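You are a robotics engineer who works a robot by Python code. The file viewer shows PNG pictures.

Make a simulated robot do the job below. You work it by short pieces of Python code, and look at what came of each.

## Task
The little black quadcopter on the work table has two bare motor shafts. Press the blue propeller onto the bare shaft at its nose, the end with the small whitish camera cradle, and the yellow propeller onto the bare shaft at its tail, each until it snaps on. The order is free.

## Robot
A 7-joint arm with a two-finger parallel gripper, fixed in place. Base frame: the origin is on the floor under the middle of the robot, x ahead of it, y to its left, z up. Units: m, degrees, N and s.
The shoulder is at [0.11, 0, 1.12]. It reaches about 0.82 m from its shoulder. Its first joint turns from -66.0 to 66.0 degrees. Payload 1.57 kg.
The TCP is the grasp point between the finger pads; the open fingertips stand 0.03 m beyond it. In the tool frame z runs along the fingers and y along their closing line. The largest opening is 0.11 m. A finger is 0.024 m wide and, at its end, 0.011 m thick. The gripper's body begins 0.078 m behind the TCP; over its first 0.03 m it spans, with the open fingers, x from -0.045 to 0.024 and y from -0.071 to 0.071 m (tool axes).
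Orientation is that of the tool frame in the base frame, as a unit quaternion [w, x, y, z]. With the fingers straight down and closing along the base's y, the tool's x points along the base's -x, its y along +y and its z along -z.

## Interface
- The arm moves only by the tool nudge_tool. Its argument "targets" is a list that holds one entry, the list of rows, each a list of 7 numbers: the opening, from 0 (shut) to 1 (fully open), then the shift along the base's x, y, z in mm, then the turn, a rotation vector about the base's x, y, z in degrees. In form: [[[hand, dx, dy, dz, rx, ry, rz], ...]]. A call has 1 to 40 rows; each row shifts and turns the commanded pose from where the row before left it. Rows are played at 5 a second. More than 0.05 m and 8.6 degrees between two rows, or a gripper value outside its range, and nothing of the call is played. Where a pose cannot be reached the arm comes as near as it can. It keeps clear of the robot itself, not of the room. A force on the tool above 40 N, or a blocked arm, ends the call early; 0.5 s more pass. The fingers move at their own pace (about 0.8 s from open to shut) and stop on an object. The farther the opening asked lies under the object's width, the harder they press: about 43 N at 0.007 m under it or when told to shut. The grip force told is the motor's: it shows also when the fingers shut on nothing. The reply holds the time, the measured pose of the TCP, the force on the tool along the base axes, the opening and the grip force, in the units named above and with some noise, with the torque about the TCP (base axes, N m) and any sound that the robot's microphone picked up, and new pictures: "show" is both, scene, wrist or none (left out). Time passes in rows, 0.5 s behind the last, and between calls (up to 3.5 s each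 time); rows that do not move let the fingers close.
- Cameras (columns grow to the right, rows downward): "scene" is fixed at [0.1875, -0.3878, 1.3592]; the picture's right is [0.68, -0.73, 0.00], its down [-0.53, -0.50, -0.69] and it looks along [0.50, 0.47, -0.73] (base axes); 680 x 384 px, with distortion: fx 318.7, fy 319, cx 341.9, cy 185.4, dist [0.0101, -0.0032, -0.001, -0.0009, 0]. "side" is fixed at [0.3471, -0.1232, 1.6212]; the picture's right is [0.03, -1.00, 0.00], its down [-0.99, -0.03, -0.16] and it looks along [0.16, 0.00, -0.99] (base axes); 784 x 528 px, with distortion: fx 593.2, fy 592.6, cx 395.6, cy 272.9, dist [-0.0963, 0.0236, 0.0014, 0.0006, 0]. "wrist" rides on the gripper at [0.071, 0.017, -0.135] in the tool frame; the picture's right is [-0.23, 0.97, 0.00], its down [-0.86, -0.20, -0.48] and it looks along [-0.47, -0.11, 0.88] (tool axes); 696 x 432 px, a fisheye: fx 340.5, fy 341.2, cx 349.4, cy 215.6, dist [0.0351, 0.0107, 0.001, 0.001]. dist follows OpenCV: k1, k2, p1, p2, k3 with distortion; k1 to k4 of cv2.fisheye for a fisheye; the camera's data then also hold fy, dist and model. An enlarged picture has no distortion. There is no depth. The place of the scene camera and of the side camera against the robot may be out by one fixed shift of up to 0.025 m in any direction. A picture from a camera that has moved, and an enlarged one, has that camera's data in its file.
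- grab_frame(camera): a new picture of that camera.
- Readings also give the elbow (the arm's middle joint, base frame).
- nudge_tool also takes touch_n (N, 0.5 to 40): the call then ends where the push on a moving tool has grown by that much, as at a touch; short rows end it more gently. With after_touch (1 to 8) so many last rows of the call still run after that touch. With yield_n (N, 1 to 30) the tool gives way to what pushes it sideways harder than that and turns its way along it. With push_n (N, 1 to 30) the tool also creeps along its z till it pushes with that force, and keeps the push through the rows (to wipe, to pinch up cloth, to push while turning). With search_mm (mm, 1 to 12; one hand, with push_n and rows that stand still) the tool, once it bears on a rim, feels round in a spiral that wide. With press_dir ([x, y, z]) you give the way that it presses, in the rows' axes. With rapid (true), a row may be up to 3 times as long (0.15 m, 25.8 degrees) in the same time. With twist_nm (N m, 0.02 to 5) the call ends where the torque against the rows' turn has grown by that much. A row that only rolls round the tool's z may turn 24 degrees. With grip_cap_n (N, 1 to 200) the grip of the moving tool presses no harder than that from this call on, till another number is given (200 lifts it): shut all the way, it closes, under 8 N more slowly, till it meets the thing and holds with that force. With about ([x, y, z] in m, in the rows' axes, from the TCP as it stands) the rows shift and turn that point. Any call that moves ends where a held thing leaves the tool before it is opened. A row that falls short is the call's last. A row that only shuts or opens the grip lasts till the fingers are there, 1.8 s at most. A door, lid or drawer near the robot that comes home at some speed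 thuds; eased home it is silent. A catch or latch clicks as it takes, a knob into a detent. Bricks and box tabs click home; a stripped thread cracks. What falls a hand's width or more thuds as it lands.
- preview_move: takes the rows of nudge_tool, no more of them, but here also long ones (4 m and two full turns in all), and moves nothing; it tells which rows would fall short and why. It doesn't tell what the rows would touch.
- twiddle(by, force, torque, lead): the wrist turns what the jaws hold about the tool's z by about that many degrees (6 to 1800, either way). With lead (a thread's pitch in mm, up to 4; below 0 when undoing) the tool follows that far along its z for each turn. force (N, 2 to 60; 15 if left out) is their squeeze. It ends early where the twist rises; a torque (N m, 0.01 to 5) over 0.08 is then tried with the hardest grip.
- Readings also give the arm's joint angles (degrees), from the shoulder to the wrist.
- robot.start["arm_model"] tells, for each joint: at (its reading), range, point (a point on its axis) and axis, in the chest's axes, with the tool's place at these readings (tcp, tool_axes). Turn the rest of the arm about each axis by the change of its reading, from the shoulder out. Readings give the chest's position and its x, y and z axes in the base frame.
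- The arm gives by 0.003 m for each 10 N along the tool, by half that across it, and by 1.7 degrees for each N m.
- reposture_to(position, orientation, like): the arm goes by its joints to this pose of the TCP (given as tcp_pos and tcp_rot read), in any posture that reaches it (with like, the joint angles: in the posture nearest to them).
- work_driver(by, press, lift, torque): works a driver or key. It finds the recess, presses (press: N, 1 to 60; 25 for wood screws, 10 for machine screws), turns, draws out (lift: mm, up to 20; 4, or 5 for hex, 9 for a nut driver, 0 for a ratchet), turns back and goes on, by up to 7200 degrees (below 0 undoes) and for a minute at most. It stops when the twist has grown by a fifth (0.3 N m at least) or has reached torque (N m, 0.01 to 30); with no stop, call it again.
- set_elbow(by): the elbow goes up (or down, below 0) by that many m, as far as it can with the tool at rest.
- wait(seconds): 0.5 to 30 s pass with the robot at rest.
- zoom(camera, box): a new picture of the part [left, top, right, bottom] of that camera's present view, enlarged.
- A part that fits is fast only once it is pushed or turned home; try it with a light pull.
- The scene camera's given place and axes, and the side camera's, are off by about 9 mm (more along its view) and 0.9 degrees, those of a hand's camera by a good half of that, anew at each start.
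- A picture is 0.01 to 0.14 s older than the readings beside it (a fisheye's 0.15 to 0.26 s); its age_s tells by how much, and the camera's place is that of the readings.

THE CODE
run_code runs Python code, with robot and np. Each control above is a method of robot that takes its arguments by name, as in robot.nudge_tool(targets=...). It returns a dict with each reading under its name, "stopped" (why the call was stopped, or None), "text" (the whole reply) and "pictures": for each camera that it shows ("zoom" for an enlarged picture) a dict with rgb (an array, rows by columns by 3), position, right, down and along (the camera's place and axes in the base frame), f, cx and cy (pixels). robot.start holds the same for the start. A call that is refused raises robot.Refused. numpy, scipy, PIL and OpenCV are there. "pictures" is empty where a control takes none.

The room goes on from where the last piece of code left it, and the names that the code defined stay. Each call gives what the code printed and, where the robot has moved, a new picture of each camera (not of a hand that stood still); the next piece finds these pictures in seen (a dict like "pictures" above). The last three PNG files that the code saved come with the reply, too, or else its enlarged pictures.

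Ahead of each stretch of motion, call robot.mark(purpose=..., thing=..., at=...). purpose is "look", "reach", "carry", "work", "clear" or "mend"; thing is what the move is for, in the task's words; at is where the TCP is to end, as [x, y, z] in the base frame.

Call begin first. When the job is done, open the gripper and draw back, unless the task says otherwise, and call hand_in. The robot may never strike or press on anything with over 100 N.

Request:
begin()

```text
The code runs in /workdir/runs/start0.
time: 0.0
tcp_pos: [0.385, 0.2139, 1.0069]
tcp_rot: [0.0, 0.0, 1.0, 0.001]
contact_force: [0.2, 0.1, -0.5]
ft_torque: [-0.06, 0.03, 0.03]
width: 0.1104
gripper_force: 0.0
joint angles: [-46.3, 25.3, -1.1, 114.3, 0.7, 40.3, 44.8]
elbow: [0.2286, 0.1215, 1.4123]
chest position: [0.1095, 0.0002, 1.1206]
chest axes: [[1.0, 0.0, 0.0], [0.0, 1.0, 0.0], [0.0, 0.0, 1.0]]
at 0 s; pictures: scene, wrist, side
```

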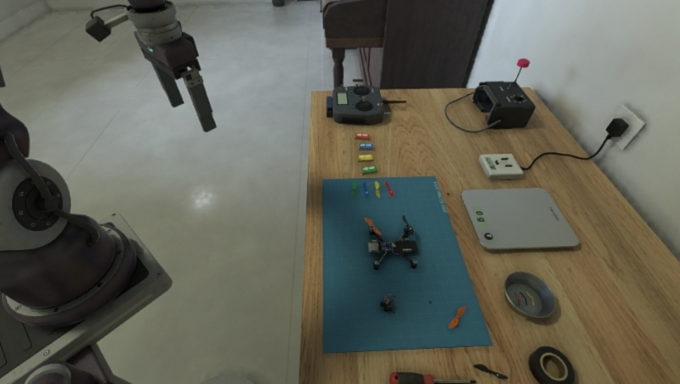

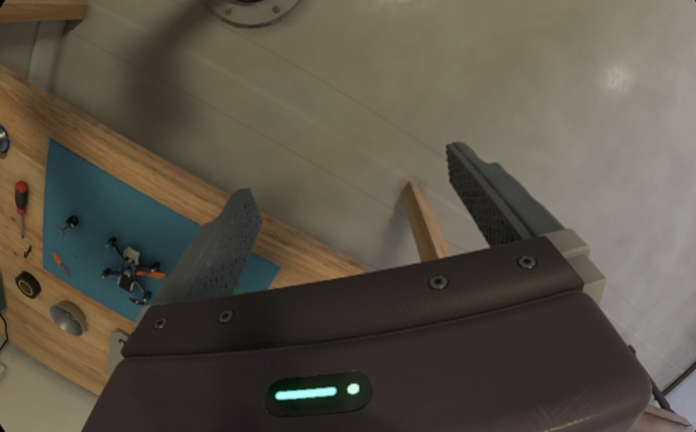

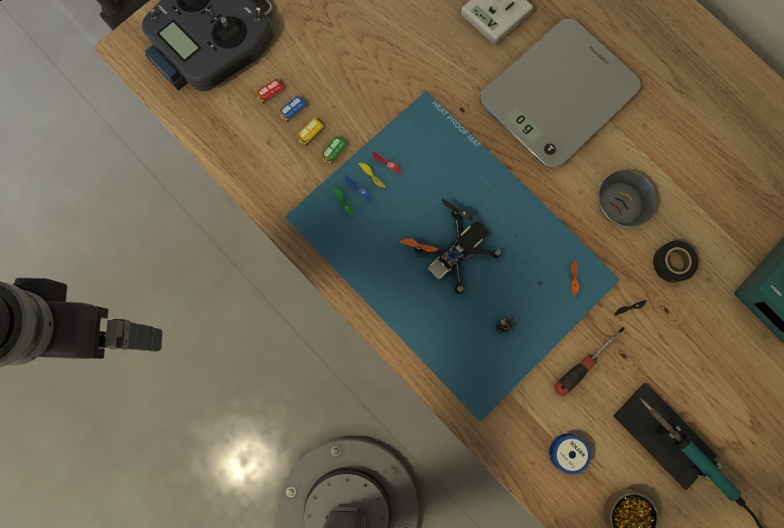

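```python
print(robot.start.keys())
print(robot.start['arm_model'])
for k,v in robot.start['pictures'].items():
    print(k,{a:b for a,b in v.items() if a!='rgb'})
z1=robot.zoom(camera='side',box=[390,185,520,305])
z2=robot.zoom(camera='side',box=[315,135,425,225])
z3=robot.zoom(camera='scene',box=[345,205,445,280])
print(z1['text'])
for z in (z1,z2,z3):
    print({a:b for a,b in z['pictures']['zoom'].items() if a!='rgb'}, z['pictures']['zoom']['rgb'].shape)
```

```text
dict_keys(['stopped', 'text', 'time', 'tcp_pos', 'tcp_rot', 'contact_force', 'ft_torque', 'width', 'gripper_force', 'joint angles', 'elbow', 'chest position', 'chest axes', 'pictures', 'arm_model'])
{'at': [-46.35, 25.34, -1.08, 114.33, 0.72, 40.33, 44.83], 'range': [[-64.0, 64.0], [-84.0, 118.0], [-147.0, 147.0], [2.0, 147.0], [-164.0, 164.0], [-115.0, 115.0], [-172.0, 172.0]], 'point': [[0.0, 0.0, -0.114], [0.0, 0.0, 0.0], [0.0298, 0.0313, 0.0912], [0.1166, 0.1214, 0.2925], [0.1667, 0.1717, 0.2505], [0.2754, 0.2144, 0.1242], [0.2754, 0.2144, 0.0602]], 'axis': [[0.0, 0.0, -1.0], [-0.7236, 0.6903, 0.0], [0.2955, 0.3097, 0.9037], [-0.7117, 0.7025, -0.0081], [0.459, 0.4563, -0.7623], [-0.7049, 0.7093, 0.0], [0.0, 0.0001, -1.0]], 'slides': [False, False, False, False, False, False, False], 'tcp': [0.2754, 0.2144, -0.1128], 'tool_axes': [[-1.0, 0.0001, 0.0], [0.0001, 1.0, 0.0001], [0.0, 0.0001, -1.0]]}
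scene {'position': array([ 0.1875, -0.3878,  1.3592]), 'right': array([ 0.6822, -0.7312,  0.    ]), 'down': array([-0.5319, -0.4962, -0.6862]), 'along': array([ 0.5018,  0.4681, -0.7274]), 'f': 318.7, 'cx': 341.9, 'cy': 185.4, 'fy': 319.0, 'dist': array([ 0.0101, -0.0032, -0.001 , -0.0009,  0.    ]), 'model': 'radial', 'age_s': 0.032}
wrist {'position': array([0.3147, 0.2314, 1.1422]), 'right': array([ 2.285e-01,  9.735e-01, -7.000e-04]), 'down': array([ 0.8553, -0.2004,  0.4779]), 'along': array([ 0.4651, -0.1098, -0.8784]), 'f': 340.5, 'cx': 349.4, 'cy': 215.6, 'fy': 341.2, 'dist': array([0.0351, 0.0107, 0.001 , 0.001 ]), 'model': 'fisheye', 'age_s': 0.168}
side {'position': array([ 0.3471, -0.1232,  1.6212]), 'right': array([ 0.0262, -0.9997,  0.    ]), 'down': array([-0.9864, -0.0259, -0.1621]), 'along': array([ 0.162 ,  0.0043, -0.9868]), 'f': 593.2, 'cx': 395.6, 'cy': 272.9, 'fy': 592.6, 'dist': array([-0.0963,  0.0236,  0.0014,  0.0006,  0.    ]), 'model': 'radial', 'age_s': 0.03}
4.36 times; it has an f, cx and cy of its own
{'position': array([ 0.3471, -0.1232,  1.6212]), 'right': array([ 0.0262, -0.9997,  0.    ]), 'down': array([-0.9864, -0.0259, -0.1621]), 'along': array([ 0.162 ,  0.0043, -0.9868]), 'f': 2586.2, 'cx': 131.2, 'cy': 386.2, 'age_s': 0.03} (527, 784, 3)
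{'position': array([ 0.3471, -0.1232,  1.6212]), 'right': array([ 0.0262, -0.9997,  0.    ]), 'down': array([-0.9864, -0.0259, -0.1621]), 'along': array([ 0.162 ,  0.0043, -0.9868]), 'f': 3428.0, 'cx': 541.1, 'cy': 804.2, 'age_s': 0.03} (527, 784, 3)
{'position': array([ 0.1875, -0.3878,  1.3592]), 'right': array([ 0.6822, -0.7312,  0.    ]), 'down': array([-0.5319, -0.4962, -0.6862]), 'along': array([ 0.5018,  0.4681, -0.7274]), 'f': 1638.2, 'cx': 67.1, 'cy': -100.9, 'age_s': 0.032} (385, 680, 3)
at 0 s; pictures: 002_zoom.png, 003_zoom.png, 004_zoom.png
```

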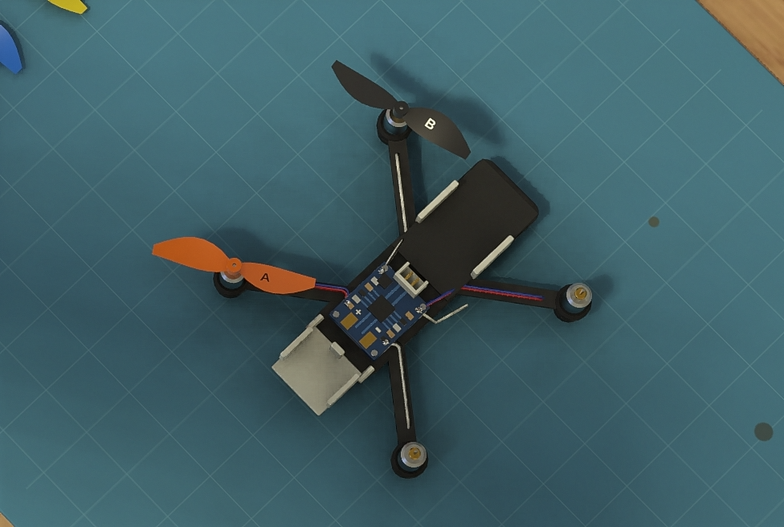

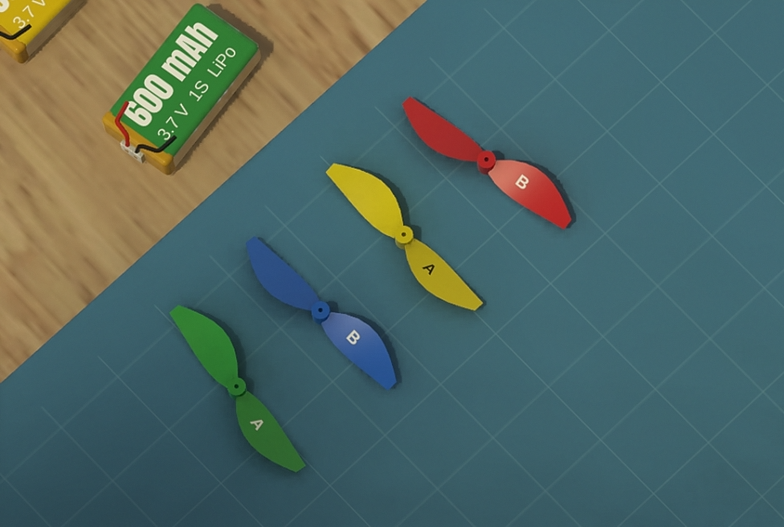

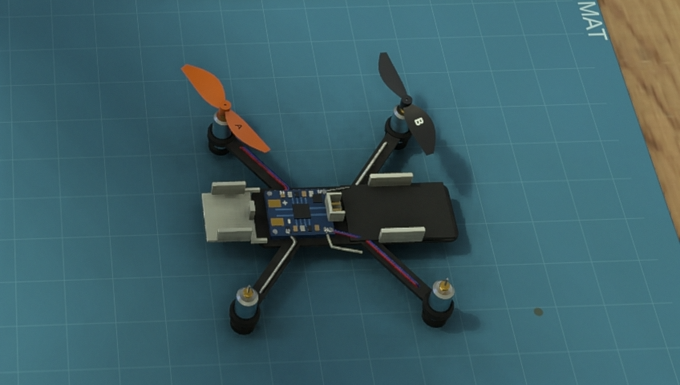

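```python
import cv2
from PIL import Image
from scipy.spatial.transform import Rotation as Rot
np.set_printoptions(precision=4,suppress=True)
def zm(cam,box):
    return robot.zoom(camera=cam,box=[int(b) for b in box])['pictures']['zoom']
def save(p,name,scale=1,box=None):
    a=p['rgb'] if isinstance(p,dict) else p
    im=Image.fromarray(np.asarray(a).astype(np.uint8))
    if box: im=im.crop(box)
    if scale!=1: im=im.resize((int(im.width*scale),int(im.height*scale)),Image.BICUBIC)
    im.save(name)
Zs_drone=z1['pictures']['zoom']; Zs_props=z2['pictures']['zoom']; Zc_drone=z3['pictures']['zoom']
Zc_props=zm('scene',[340,170,410,208])
Zc_sh=zm('scene',[362,245,428,280])
Zs_sh=zm('side',[440,235,520,305])
for p in (Zc_props,Zc_sh,Zs_sh): print(p['f'],p['cx'],p['cy'],p['rgb'].shape)
```

```text
3095.9 18.4 157.4 (385, 680, 3)
3282.1 -207.1 -601.0 (385, 680, 3)
4440.8 -242.2 285.3 (527, 784, 3)
at 0 s; pictures: 005_zoom.png, 006_zoom.png, 007_zoom.png
```

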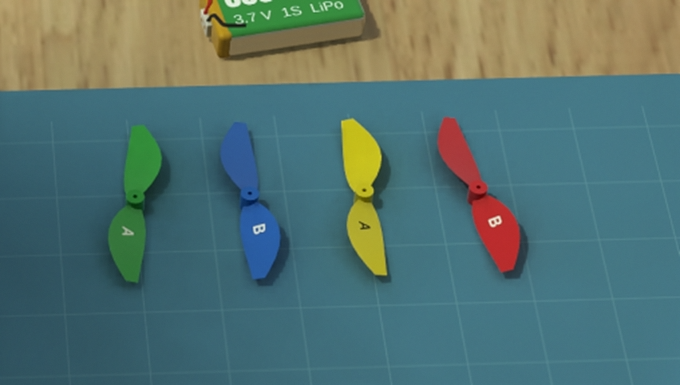

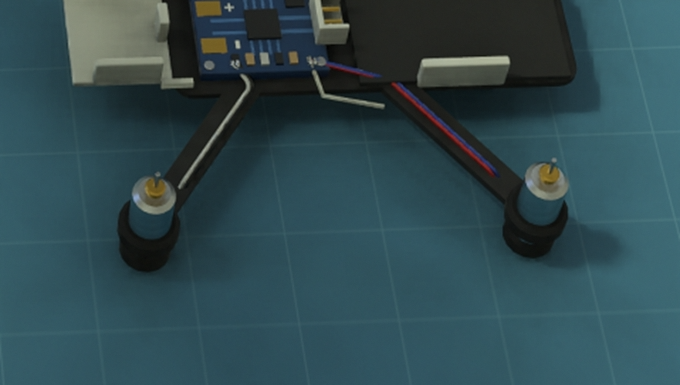

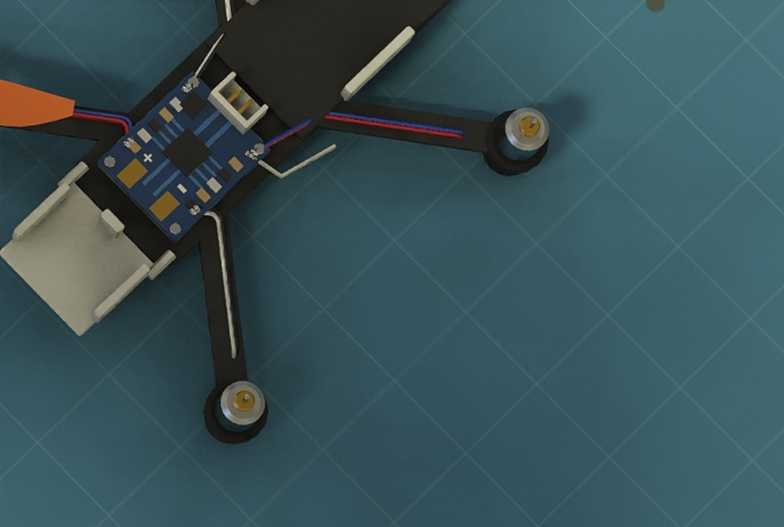

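```python
def ray(p,u,v):
    if 'dist' in p and p.get('model'):
        K=np.array([[p['f'],0,p['cx']],[0,p['fy'],p['cy']],[0,0,1.]])
        pt=np.array([[[u,v]]],float)
        if p['model']=='fisheye': x,y=cv2.fisheye.undistortPoints(pt,K,np.array(p['dist'],float))[0,0]
        else: x,y=cv2.undistortPoints(pt,K,np.array(p['dist'],float))[0,0]
    else:
        x=(u-p['cx'])/p['f']; y=(v-p['cy'])/p['f']
    d=x*np.array(p['right'])+y*np.array(p['down'])+np.array(p['along'])
    return np.array(p['position'],float), d/np.linalg.norm(d)
def tri(rays):
    A=np.zeros((3,3));b=np.zeros(3)
    for o,d in rays:
        M=np.eye(3)-np.outer(d,d);A+=M;b+=M@o
    X=np.linalg.solve(A,b)
    return X,[float(np.linalg.norm(np.cross(X-o,d)))*1000 for o,d in rays]
def onz(r,z):
    o,d=r; return o+d*(z-o[2])/d[2]
def proj(p,X):
    X=np.array(X,float)-p['position']
    c=np.array([X@p['right'],X@p['down'],X@p['along']])
    if 'dist' in p and p.get('model'):
        K=np.array([[p['f'],0,p['cx']],[0,p['fy'],p['cy']],[0,0,1.]])
        if p['model']=='fisheye': return cv2.fisheye.projectPoints(c.reshape(1,1,3),np.zeros(3),np.zeros(3),K,np.array(p['dist'],float))[0].ravel()
        return cv2.projectPoints(c.reshape(1,3),np.zeros(3),np.zeros(3),K,np.array(p['dist'],float))[0].ravel()
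    return np.array([p['cx']+p['f']*c[0]/c[2],p['cy']+p['f']*c[1]/c[2]])
pts={
'green':((Zs_props,236.5,386.5),(Zc_props,135,197)),
'blue':((Zs_props,320.5,310.5),(Zc_props,249.5,193.5)),
'yellow':((Zs_props,403.5,234.5),(Zc_props,364,190.5)),
'red':((Zs_props,486,159.5),(Zc_props,478,187)),
'blue_t1':((Zs_props,254,239),(Zc_props,239,123)),
'blue_t2':((Zs_props,392,386),(Zc_props,259,279)),
'yel_t1':((Zs_props,330,167),(Zc_props,347,120)),
'yel_t2':((Zs_props,479,306),(Zc_props,380,275)),
'nose':((Zs_sh,246,398.5),(Zc_sh,157,174)),
'tail':((Zs_sh,533,123),(Zc_sh,554,159.5)),
'orange':((Zs_drone,234.5,265),(Zc_drone,226,105)),
'black':((Zs_drone,401,108),(Zc_drone,407,99)),
}
T={}
for k,(a,b) in pts.items():
    X,e=tri([ray(*a),ray(*b)]);T[k]=X;print(k,X,np.round(e,1))
S=robot.start['pictures']
for a,b in [((287,215),(323,179)),((427,91),(435,176)),((619,280),(491,346)),((481,420),(323,353))]:
    print(tri([ray(S['side'],*a),ray(S['scene'],*b)]))
save(Zc_sh,'a.png',5,(100,150,220,280));save(Zc_props,'b.png',4,(200,110,400,290))
Zg=zm('scene',[140,50,240,140]);save(Zg,'c.png')
```

```text
green [ 0.595  -0.0421  0.7774] [4.6 4.6]
blue [ 0.6155 -0.0629  0.7778] [4.7 4.7]
yellow [ 0.6363 -0.0835  0.7777] [4.7 4.7]
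red [ 0.6568 -0.1042  0.7781] [4.7 4.7]
blue_t1 [ 0.6339 -0.0447  0.7771] [4.1 4.1]
blue_t2 [ 0.5969 -0.0817  0.775 ] [4.8 4.8]
yel_t1 [ 0.6544 -0.0637  0.776 ] [4.6 4.6]
yel_t2 [ 0.6184 -0.1033  0.7754] [4.6 4.6]
nose [ 0.467  -0.2149  0.8002] [5.5 5.5]
tail [ 0.5204 -0.2688  0.8019] [5.6 5.6]
orange [ 0.5262 -0.1555  0.8021] [5.3 5.3]
black [ 0.5796 -0.2091  0.803 ] [5.3 5.3]
(array([0.5714, 0.0412, 0.7744]), [3.3374975429004277, 3.3374975429004774])
(array([ 0.7738, -0.1635,  0.7765]), [4.37675666680862, 4.376756666808638])
(array([ 0.4877, -0.4518,  0.7706]), [4.478118103958815, 4.4781181039590106])
(array([ 0.2835, -0.2483,  0.7646]), [4.4269754873959055, 4.4269754873959775])
at 0 s; pictures: a.png, b.png, c.png
```

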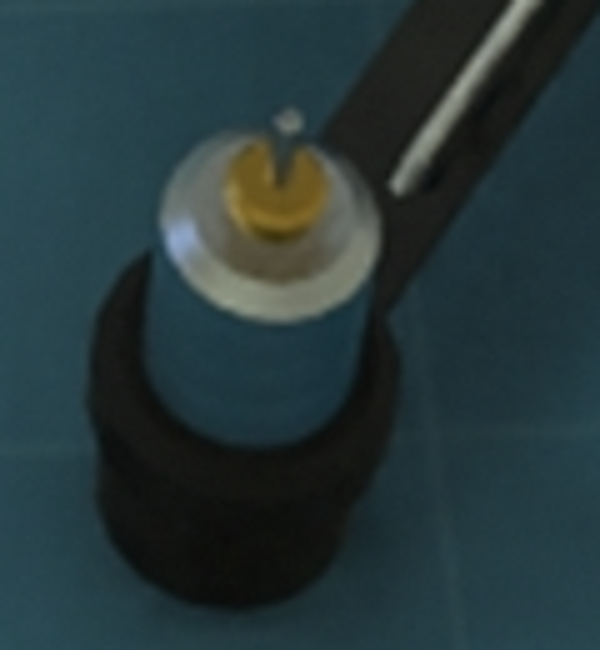

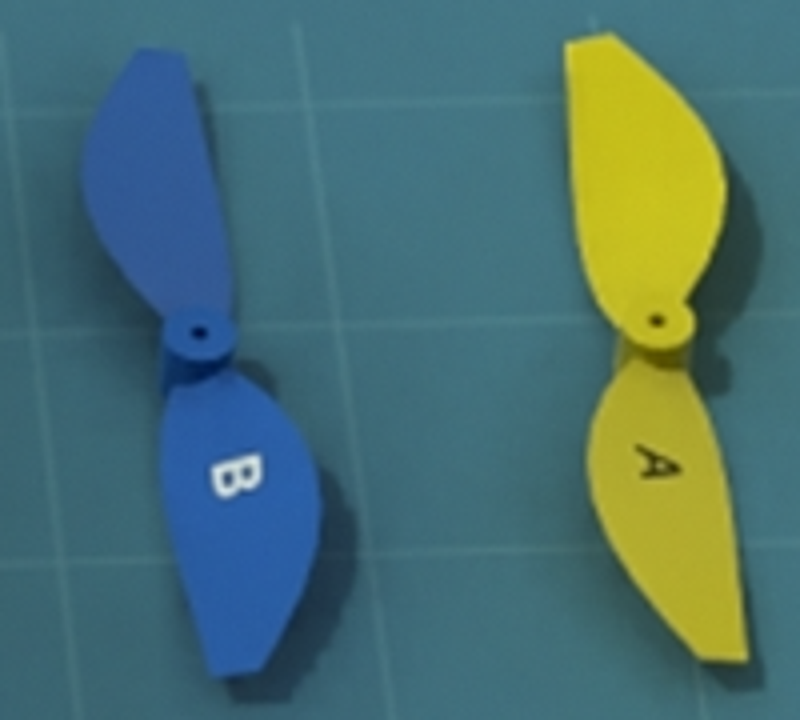

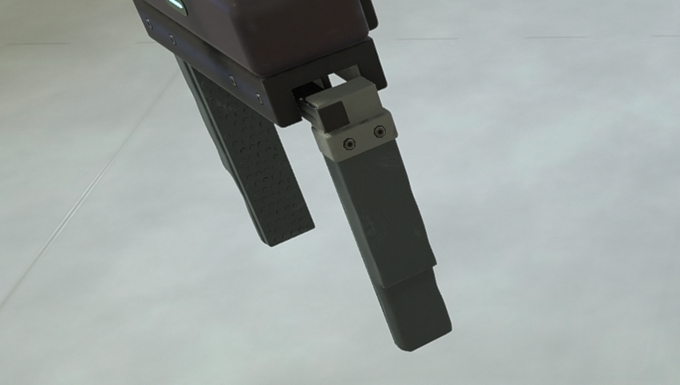

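```python
tiles_side=[zm('side',[x,y,x+180,y+121]) for x,y in [(280,160),(340,85),(400,160),(450,220),(350,240),(400,305)]]
tiles_scene=[zm('scene',[x,y,x+120,y+68]) for x,y in [(318,170),(318,230),(318,290),(375,230),(378,288)]]
save(tiles_side[1],'a.png');save(tiles_side[5],'b.png');save(tiles_scene[0],'c.png')
```

```text
at 0 s; pictures: a.png, b.png, c.png
```

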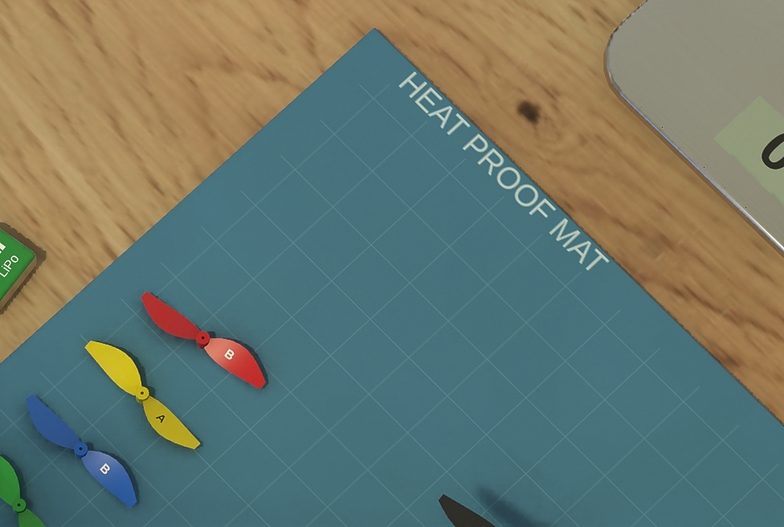

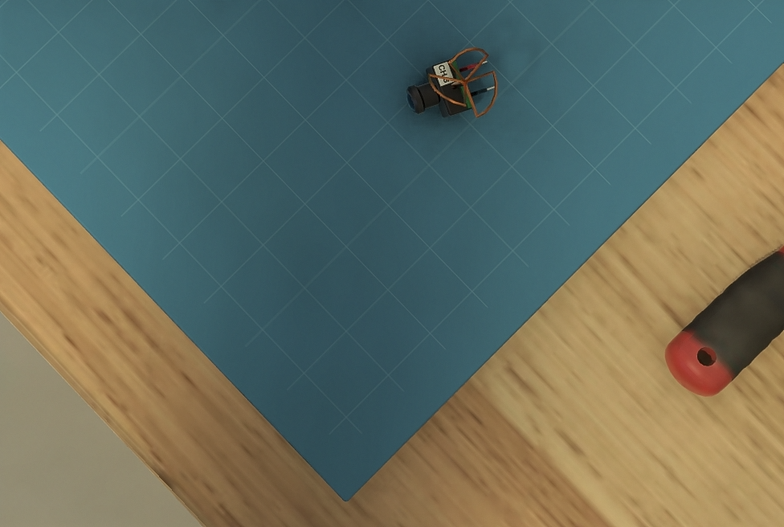

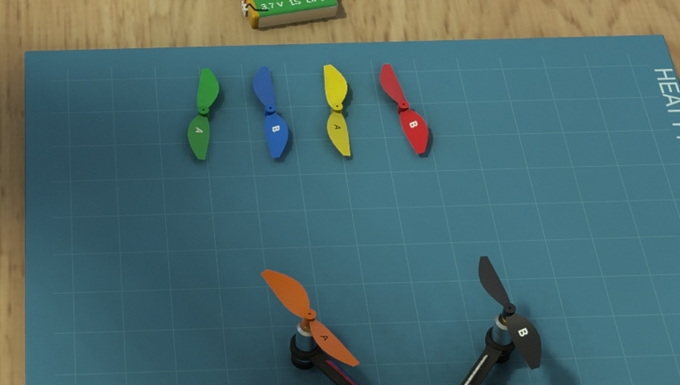

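```python
from scipy.optimize import least_squares
from scipy.ndimage import map_coordinates, gaussian_filter, gaussian_filter1d
# pose = (rvec,t): mat -> camera
def Kof(p): return np.array([[p['f'],0,p['cx']],[0,p.get('fy',p['f']),p['cy']],[0,0,1.]])
def pc(p,C):
    C=np.atleast_2d(C).astype(float)
    if p.get('model')=='fisheye': return cv2.fisheye.projectPoints(C.reshape(-1,1,3),np.zeros(3),np.zeros(3),Kof(p),np.array(p['dist'],float))[0].reshape(-1,2)
    if p.get('model')=='radial': return cv2.projectPoints(C,np.zeros(3),np.zeros(3),Kof(p),np.array(p['dist'],float))[0].reshape(-1,2)
    return np.c_[p['cx']+p['f']*C[:,0]/C[:,2],p['cy']+p['f']*C[:,1]/C[:,2]]
def nrm(p,uv):
    uv=np.atleast_2d(np.array(uv,float))
    if p.get('model')=='fisheye': return cv2.fisheye.undistortPoints(uv.reshape(-1,1,2),Kof(p),np.array(p['dist'],float)).reshape(-1,2)
    if p.get('model')=='radial': return cv2.undistortPoints(uv.reshape(-1,1,2),Kof(p),np.array(p['dist'],float)).reshape(-1,2)
    return np.c_[(uv[:,0]-p['cx'])/p['f'],(uv[:,1]-p['cy'])/p['f']]
def tocam(pose,X): return Rot.from_rotvec(pose[:3]).apply(np.atleast_2d(X))+pose[3:]
def pm(p,pose,X): return pc(p,tocam(pose,X))
def campos(pose): return -Rot.from_rotvec(pose[:3]).inv().apply(pose[3:])
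def mray(p,pose,u,v):
    n=nrm(p,[u,v])[0]; d=Rot.from_rotvec(pose[:3]).inv().apply([n[0],n[1],1.]); return campos(pose),d/np.linalg.norm(d)
corn=np.array([[0,.42,0],[.3,.42,0],[.3,0,0],[0,0,0.]])
def pnp(p,uv,X):
    ok,r,t=cv2.solvePnP(np.array(X,float),nrm(p,uv),np.eye(3),None,flags=cv2.SOLVEPNP_SQPNP); return np.r_[r.ravel(),t.ravel()]
P_side=pnp(S['side'],[(287,215),(427,91),(619,280),(481,420)],corn)
P_scene=pnp(S['scene'],[(323,179),(435,176),(491,346),(323,353)],corn)
GP=[];GD=[]
for i in range(1,15):
    for j in range(0,21):
        for o in (0.005,0.010,0.015):
            y=j*.02+o
            if 0.014<y<0.406: GP.append([i*.02,y,0]);GD.append([0,1,0])
for j in range(1,21):
    for i in range(0,15):
        for o in (0.005,0.010,0.015):
            x=i*.02+o
            if 0.014<x<0.286: GP.append([x,j*.02,0]);GD.append([1,0,0])
GP=np.array(GP);GD=np.array(GD,float);GN=np.c_[GD[:,1],GD[:,0],GD[:,2]]
def gridobs(p,pose,rng=0.003,thr=1.2,sig=0.0003):
    rgb=p['rgb'].astype(float);H,W=rgb.shape[:2]
    g=rgb.mean(2)
    sm=gaussian_filter(rgb,(1,1,0))
    mask=((sm[...,2]>sm[...,0]*1.2)&(sm[...,1]>sm[...,0]*1.15)&(sm[...,2]<sm[...,1]*1.35)&(sm[...,2]>sm[...,1]*0.92)).astype(float)
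    C=tocam(pose,GP); ok=C[:,2]>0.03
    uv=pc(p,np.where(ok[:,None],C,[0,0,1])); ok&=(uv[:,0]>3)&(uv[:,0]<W-4)&(uv[:,1]>3)&(uv[:,1]<H-4)
    st=0.00005
    s=np.arange(-rng-0.001,rng+0.001+1e-9,st); a=np.linspace(-.0024,.0024,17)
    out=[]
    for k in np.where(ok)[0]:
        X=GP[k]+s[:,None,None]*GN[k]+a[None,:,None]*GD[k]
        q=pm(p,pose,X.reshape(-1,3))
        if map_coordinates(mask,[q[:,1],q[:,0]],order=0,cval=0).min()<1: continue
        pr=map_coordinates(g,[q[:,1],q[:,0]],order=1).reshape(len(s),-1).mean(1)
        r=gaussian_filter1d(pr,sig/st,mode='nearest')-gaussian_filter1d(pr,3*sig/st,mode='nearest')
        i=20+np.argmax(r[20:-20])
        if r[i]<thr*0.5 or i==20 or i==len(r)-21: continue
        d=0.5*(r[i-1]-r[i+1])/(r[i-1]-2*r[i]+r[i+1])
        c=tocam(pose,GP[k]+(s[i]+d*st)*GN[k])[0]
        out.append([k,c[0]/c[2],c[1]/c[2]])
    return np.array(out).reshape(-1,3)
def gridres(pose,O):
    k=O[:,0].astype(int);o=campos(pose);d=Rot.from_rotvec(pose[:3]).inv().apply(np.c_[O[:,1:],np.ones(len(O))])
    X=o+d*(-o[2]/d[:,2])[:,None]
    return ((X-GP[k])*GN[k]).sum(1)*1000
def fitgrid(ps,pose,rngs=(0.004,0.0015,0.0008),verbose=True):
    for rng in rngs:
        O=np.vstack([gridobs(p,pose,rng) for p in ps])
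        r=least_squares(gridres,pose,args=(O,),loss='soft_l1',f_scale=0.2,x_scale=0.01)
        r=least_squares(gridres,r.x,args=(O,),loss='cauchy',f_scale=0.1,x_scale=0.01);pose=r.x
    e=gridres(pose,O)
    if verbose: print('n',len(O),'med',np.median(abs(e)).round(3),'inl',(abs(e)<0.25).mean().round(2),'cam',campos(pose))
    return pose,O
P_side,O_side=fitgrid(tiles_side+[Zs_drone,Zs_props,Zs_sh],P_side)
P_scene,O_scene=fitgrid(tiles_scene+[Zc_drone,Zc_props,Zc_sh],P_scene)
M={}
for k,(a,b) in pts.items():
    X,e=tri([mray(a[0],P_side,*a[1:]),mray(b[0],P_scene,*b[1:])]);M[k]=X;print(k,X*1000,np.round(e,2))
print(np.linalg.norm(campos(P_side)-campos(P_scene)),np.linalg.norm(S['side']['position']-S['scene']['position']))
```

```text
n 3590 med 0.032 inl 0.99 cam [-0.0411  0.1389  0.8703]
n 2848 med 0.029 inl 0.98 cam [ 0.0213 -0.1659  0.6002]
green [ 80.2092 375.0327   4.5656] [0.03 0.03]
blue [110.111  374.8841   4.8844] [0.02 0.02]
yellow [140.1558 375.0708   4.6397] [0.01 0.01]
red [170.0717 375.0275   4.8446] [0.01 0.01]
blue_t1 [110.433  401.4928   3.7845] [0.52 0.52]
blue_t2 [110.1071 347.6732   2.2994] [0.03 0.03]
yel_t1 [139.1775 402.5922   2.5901] [0.08 0.08]
yel_t2 [141.3307 347.6698   2.5843] [0.18 0.18]
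nose [110.879  156.909   30.4755] [0.19 0.19]
tail [188.7724 156.7901  30.8732] [0.28 0.28]
orange [111.3434 242.8412  31.3468] [0.2 0.2]
black [189.077  242.9551  31.4436] [0.2 0.2]
0.4119582115703474 0.4051287696523168
at 0 s; pictures: none, as the robot has not moved
```

```python
def H_(R,t):
    A=np.eye(4);A[:3,:3]=R;A[:3,3]=t;return A
def Hp(pose): return H_(Rot.from_rotvec(pose[:3]).as_matrix(),pose[3:])
def pH(A): return np.r_[Rot.from_matrix(A[:3,:3]).as_rotvec(),A[:3,3]]
def Hcam(p): return H_(Rot.from_matrix(np.c_[p['right'],p['down'],p['along']]).as_matrix(),p['position'])
def Htool(r):
    q=r['tcp_rot'];return H_(Rot.from_quat([q[1],q[2],q[3],q[0]]).as_matrix(),r['tcp_pos'])
inv=np.linalg.inv
def show(A): return A[:3,3]*1000, Rot.from_matrix(A[:3,:3]).as_euler('xyz',degrees=True)
for n,P in (('side',P_side),('scene',P_scene)): print(n,show(Hcam(S[n])@Hp(P)))
w0=[zm('wrist',b) for b in ([35,135,195,235],[35,215,195,325])]
Zg2=zm('side',[70,295,200,382])
save(w0[0],'a.png');save(w0[1],'b.png');save(Zg2,'c.png')
for w in w0: print({a:b for a,b in w.items() if a!='rgb'})
print(repr(robot.start['tcp_pos']),robot.start['tcp_rot'])
```

```text
side (array([ 276.48  , -246.4771,  750.4154]), array([  0.1076,   0.2835, -44.8218]))
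scene (array([ 287.2214, -249.145 ,  759.9702]), array([  0.2799,   0.4474, -44.4682]))
{'position': array([0.3147, 0.2314, 1.1422]), 'right': array([ 0.2285,  0.9735, -0.0007]), 'down': array([ 0.8553, -0.2004,  0.4779]), 'along': array([ 0.4651, -0.1098, -0.8784]), 'f': 888.7, 'cx': 1125.4, 'cy': 457.8, 'age_s': 0.168}
{'position': array([0.3147, 0.2314, 1.1422]), 'right': array([ 0.2285,  0.9735, -0.0007]), 'down': array([ 0.8553, -0.2004,  0.4779]), 'along': array([ 0.4651, -0.1098, -0.8784]), 'f': 860.7, 'cx': 1111.5, 'cy': 155.8, 'age_s': 0.168}
[0.385, 0.2139, 1.0069] [0.0, 0.0, 1.0, 0.001]
at 0 s; pictures: a.png, b.png, c.png
```

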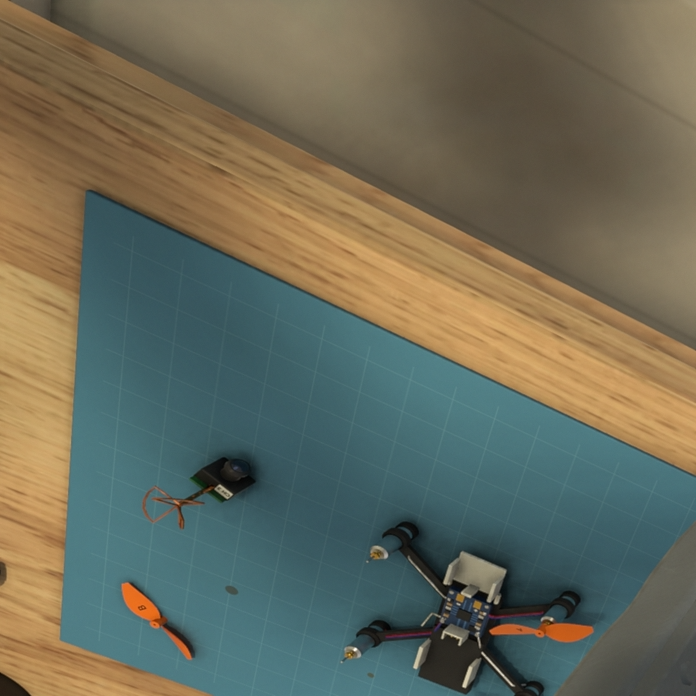

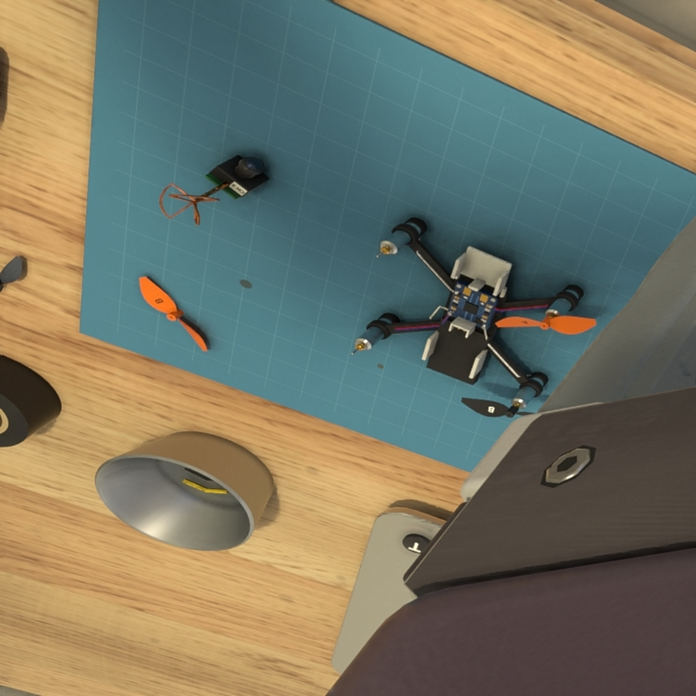

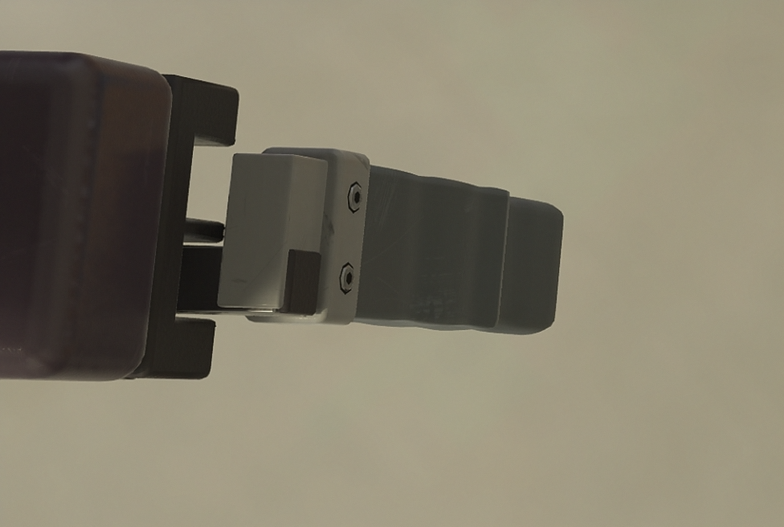

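```python
Pw=pnp(w0[0],[(86,192),(60,639),(366,562),(341,662),(540,634)],[[0,0,0],[.3,0,0],M['nose'],M['tail'],M['orange']])
Pw,Ow=fitgrid(w0,Pw)
print(show(Hcam(S['wrist'])@Hp(Pw)))
X_nom=inv(Htool(robot.start))@Hcam(S['wrist']);print(show(X_nom))
views=[dict(r=robot.start,P=Pw,O=Ow)]
f1=zm('wrist',[190,175,290,275]);f2=zm('wrist',[430,130,540,240])
Zg3=zm('scene',[160,90,230,136])
save(f1,'a.png');save(f2,'b.png');save(Zg3,'c.png',1.5)
```

```text
n 1578 med 0.031 inl 0.97 cam [-0.3131  0.3447  0.3979]
(array([ 290.5788, -232.9623,  743.4865]), array([ -0.0131,   0.1664, -45.1068]))
(array([  70.3   ,   17.7706, -135.2647]), array([-28.5737,  -0.1518, 103.2091]))
at 0 s; pictures: a.png, b.png, c.png
```

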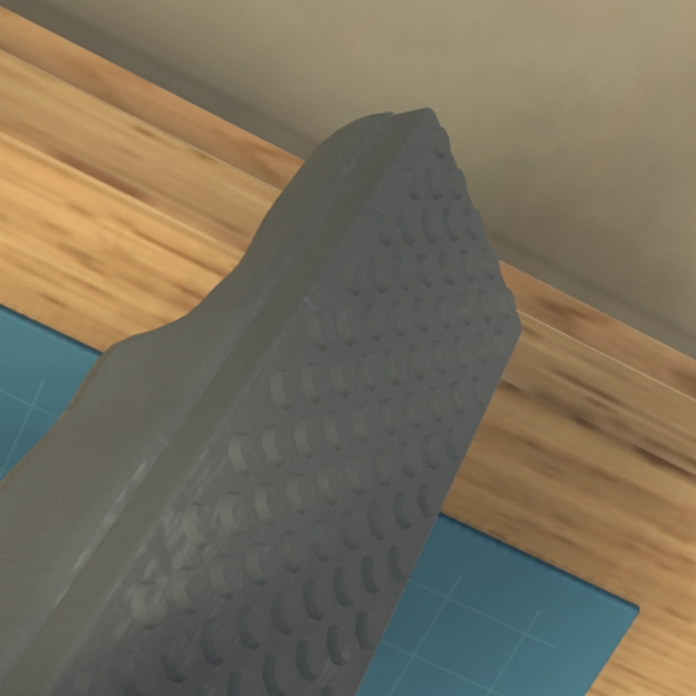

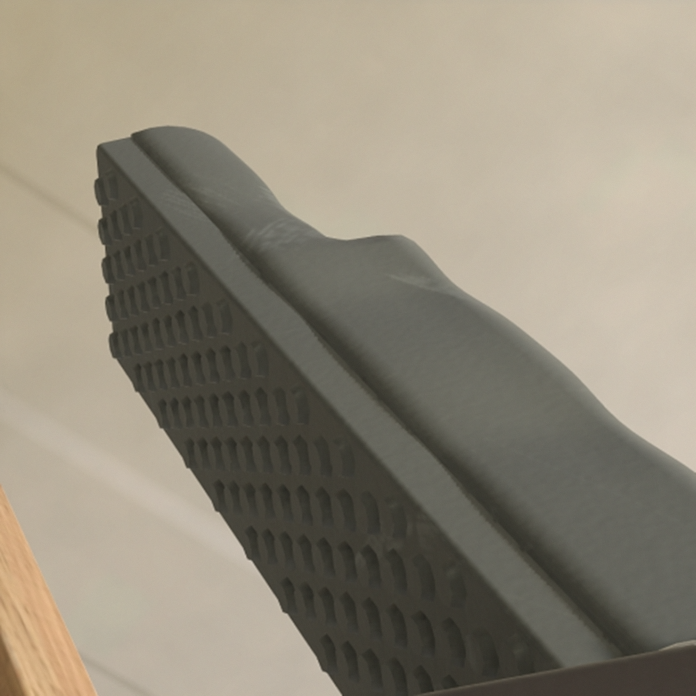

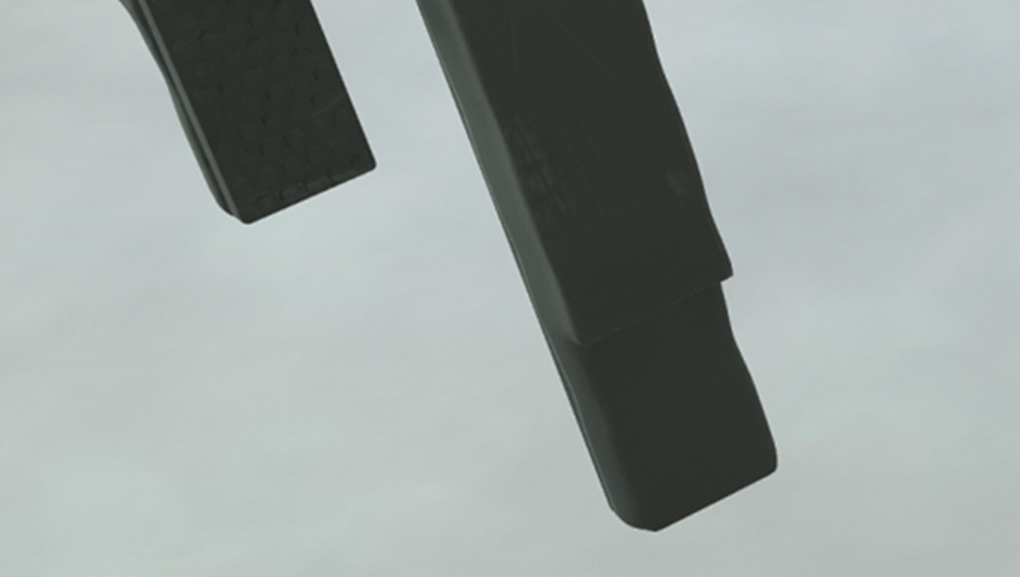

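```python
def rect(p,pose,c,half,z,res=0.00008,grid=0.005):
    xs=np.arange(-half[0],half[0],res);ys=np.arange(half[1],-half[1],-res)
    X,Y=np.meshgrid(xs+c[0],ys+c[1]);q=pm(p,pose,np.c_[X.ravel(),Y.ravel(),np.full(X.size,z)])
    im=cv2.remap(p['rgb'].astype(np.uint8),q[:,0].reshape(X.shape).astype(np.float32),q[:,1].reshape(X.shape).astype(np.float32),cv2.INTER_CUBIC)
    if grid:
        for gx in np.arange(-20,21)*grid:
            for gy in np.arange(-20,21)*grid:
                cv2.circle(im,(int(round((gx+half[0])/res)),int(round((half[1]-gy)/res))),1,(255,0,0),-1)
    return im
save(np.hstack([rect(Zs_props,P_side,M[k],(.016,.032),.0025) for k in ('blue','yellow')]+[rect(Zc_props,P_scene,M[k],(.016,.032),.0025) for k in ('blue','yellow')]),'a.png')
wz=zm('wrist',[125,258,172,290]);save(wz,'b.png')
wz2=zm('wrist',[98,232,128,285]);save(wz2,'c.png')
HM=H_(Rot.from_euler('z',-45,degrees=True).as_matrix(),[.288,-.237,.748])
def m2b(X): return HM[:3,:3]@np.array(X,float)+HM[:3,3]
for k in ('blue','yellow','nose','tail'): print(k,m2b(M[k]))
d=(m2b(M['blue'])+[0,0,.15]-robot.start['tcp_pos'])*1000
print(robot.preview_move(targets=[[[.2,*d,0,0,45],[.2,0,0,-123,0,0,0],[.2,0,0,60,0,0,0],[.2,-153,-155,0,0,0,0],[.2,0,0,-35,0,0,0]]])['text'])
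```

```text
blue [ 0.6309 -0.0498  0.7529]
yellow [ 0.6523 -0.0709  0.7526]
nose [ 0.4774 -0.2045  0.7785]
tail [ 0.5323 -0.2596  0.7789]
every row is in reach
at 0 s; pictures: scene, wrist, side, a.png, b.png, c.png
```

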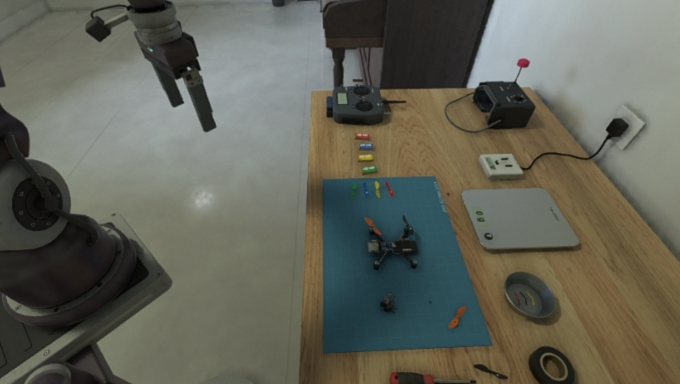

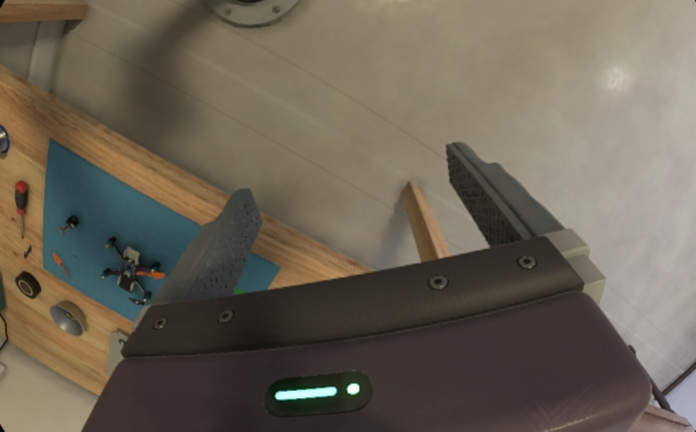

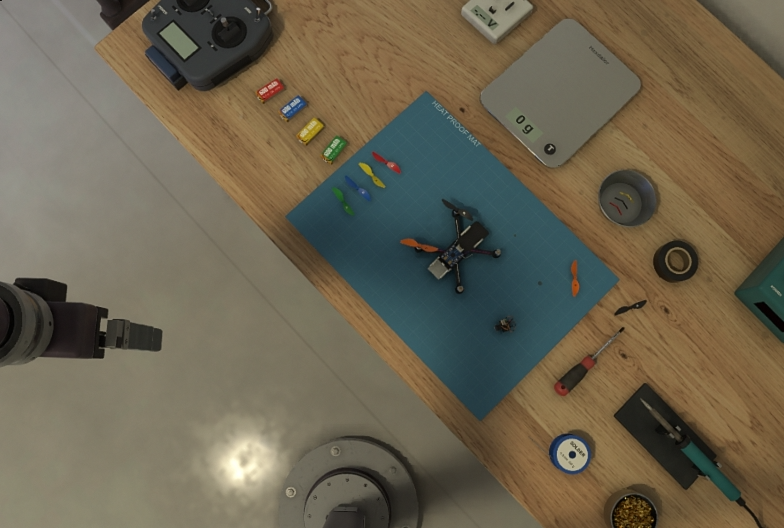

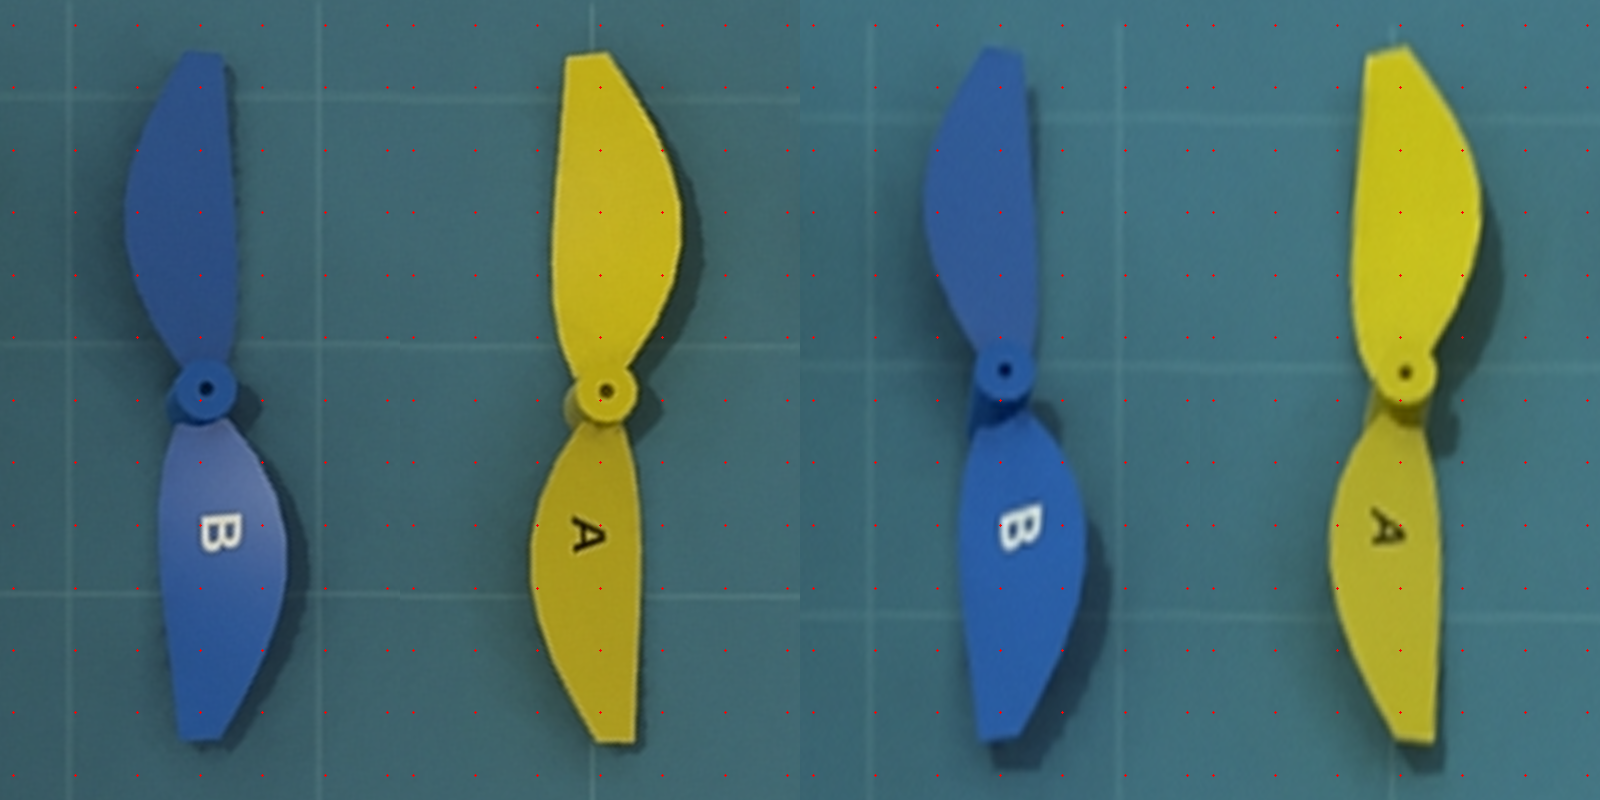

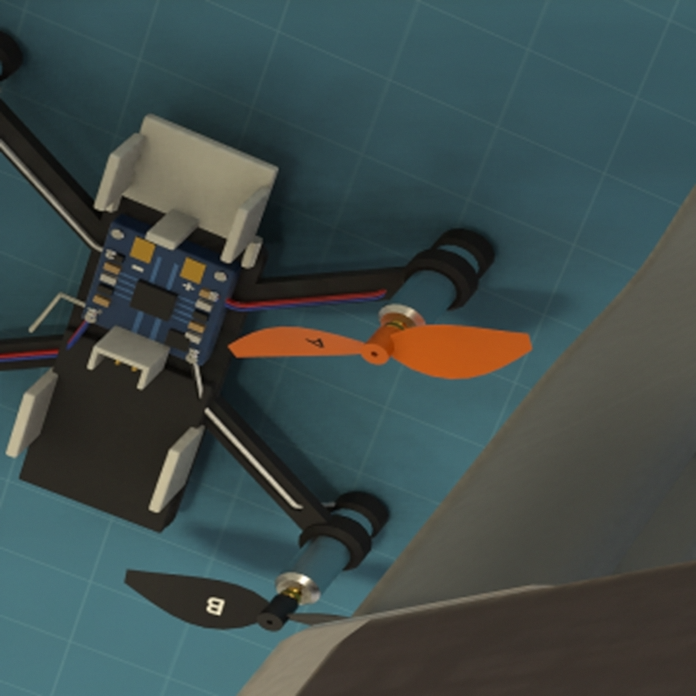

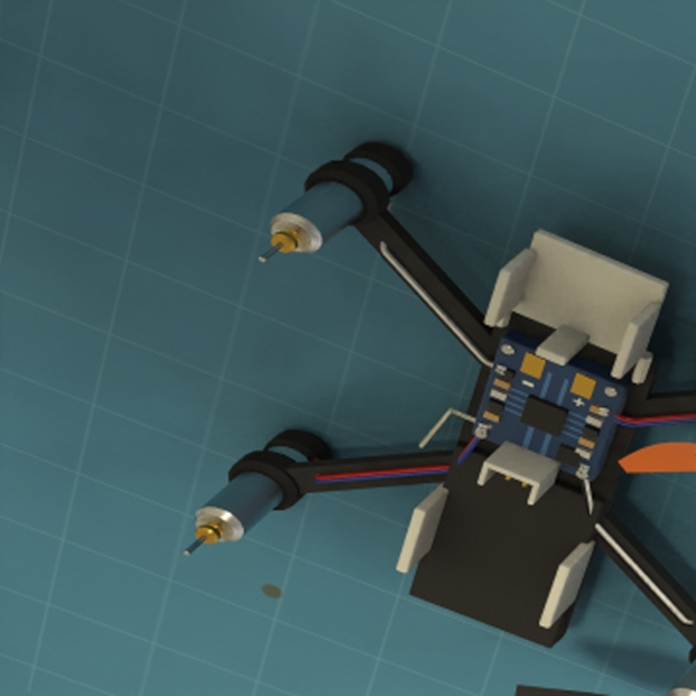

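```python
for k,(p,u,v) in {'nose':(wz2,262,259),'tail':(wz2,187,552),'orange':(wz,374.5,353.5),'black':(wz,270,621.5)}.items():
    a,b=pts[k]
    X,e=tri([mray(a[0],P_side,*a[1:]),mray(b[0],P_scene,*b[1:]),mray(p,Pw,u,v)]);M[k]=X;print(k,X*1000,np.round(e,2))
print('brass top',tri([mray(wz2,Pw,282,243),mray(Zc_sh,P_scene,155.6,186.6)]))
def ease(n):
    t=np.linspace(0,1,n+1);return (1-np.cos(np.pi*t))/2
def rows_line(d,rv,h0,h1,n):
    s=ease(n);ds=np.diff(s)
    return [[float(h0+(h1-h0)*s[i+1]),*map(float,np.array(d)*ds[i]),*map(float,np.array(rv)*ds[i])] for i in range(n)]
goal=m2b(M['blue']);goal[2]=0.748+0.03+0.07
cmd=np.array(robot.start['tcp_pos'])
robot.mark(purpose='reach',thing='blue propeller',at=[float(goal[0]),float(goal[1]),0.779])
r=robot.nudge_tool(targets=[rows_line((goal-cmd)*1000,[0,0,50],1,0.155,15)])
cmd=goal.copy();print(cmd);print(r['text'])
```

```text
nose [110.9889 157.0791  30.3482] [0.33 0.12 0.3 ]
tail [188.9986 157.0916  30.2542] [0.44 0.24 0.26]
orange [111.4426 243.0885  30.9902] [0.32 0.16 0.21]
black [189.196  243.1674  31.1704] [0.29 0.16 0.2 ]
brass top (array([0.1113, 0.1571, 0.0255]), [0.08153744884496311, 0.08153744884501299])
[ 0.6309 -0.0498  0.848 ]
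time: 3.5
tcp_pos: [0.6318, -0.0498, 0.8474]
tcp_rot: [-0.001, -0.423, 0.906, -0.002]
contact_force: [-0.8, 0.1, 0.3]
ft_torque: [0.01, 0.01, -0.05]
width: 0.018
gripper_force: 0.0
joint angles: [9.0, 66.7, 18.3, 68.9, -23.2, 48.0, -35.5]
elbow: [0.4253, -0.0417, 1.2306]
joints allow a turn about the tool's z of: [240.0, -160.0]
chest position: [0.1095, 0.0002, 1.1206]
chest axes: [[1.0, 0.0, 0.0], [0.0, 1.0, 0.0], [0.0, 0.0, 1.0]]
at 4 s; pictures: scene, wrist, side
```

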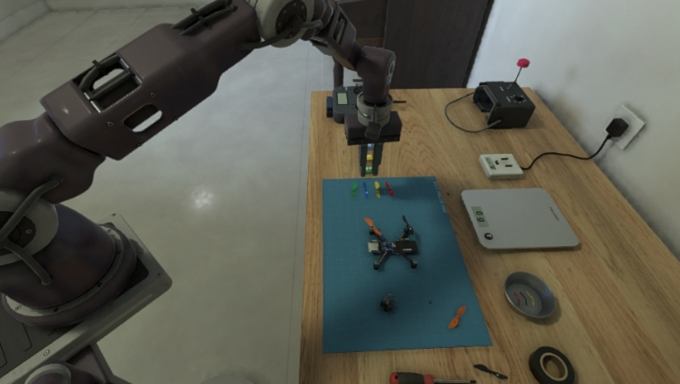

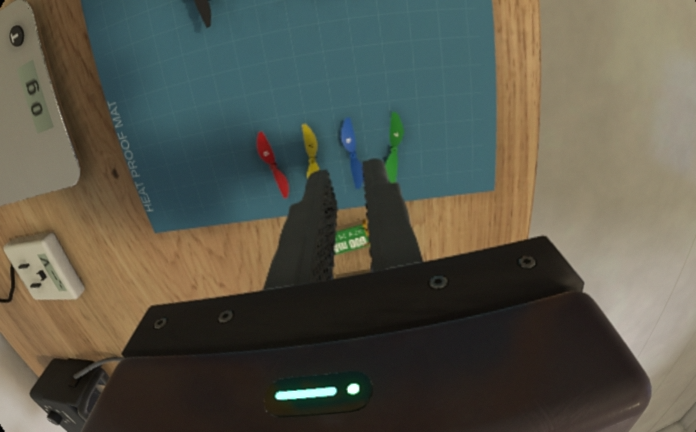

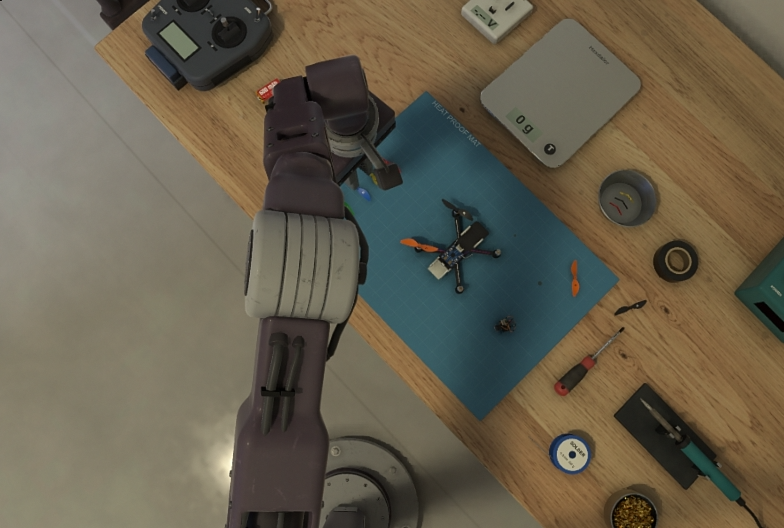

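```python
W=seen['wrist']
P0=pnp(W,[(156,232),(494,190),(271,164),(313,160),(353,156),(394,150)],[[.3,.42,0],[0,.42,0],M['red'],M['yellow'],M['blue'],M['green']])
wt=[zm('wrist',b) for b in ([120,5,310,195],[300,5,490,195],[250,40,420,210])]
P1,O1=fitgrid(wt,P0)
print(show(Hcam(W)@Hp(P1)));print(show(inv(Htool(r))@Hcam(W)))
views.append(dict(r=r,P=P1,O=O1,W=W))
fw=zm('wrist',[295,130,405,240]);fc=zm('scene',[340,155,400,200]);fs=zm('side',[320,150,400,210])
save(fw,'a.png',1.5);save(fc,'b.png',2);save(fs,'c.png',1.5)
g=robot.grab_frame(camera='wrist');print(g['text'],g.keys(),g['pictures']['wrist']['position'],W['position'])
```

```text
n 734 med 0.029 inl 0.99 cam [0.1008 0.298  0.239 ]
(array([ 290.9477, -232.2973,  743.5948]), array([ -0.0277,   0.0789, -44.9988]))
(array([  71.1524,   16.7379, -134.6985]), array([-28.5559,   0.0178, 103.152 ]))
taken dict_keys(['stopped', 'text', 'taken', 'pictures']) [ 0.5733 -0.093   0.9823] [ 0.5733 -0.093   0.9823]
at 4 s; pictures: a.png, b.png, c.png
```

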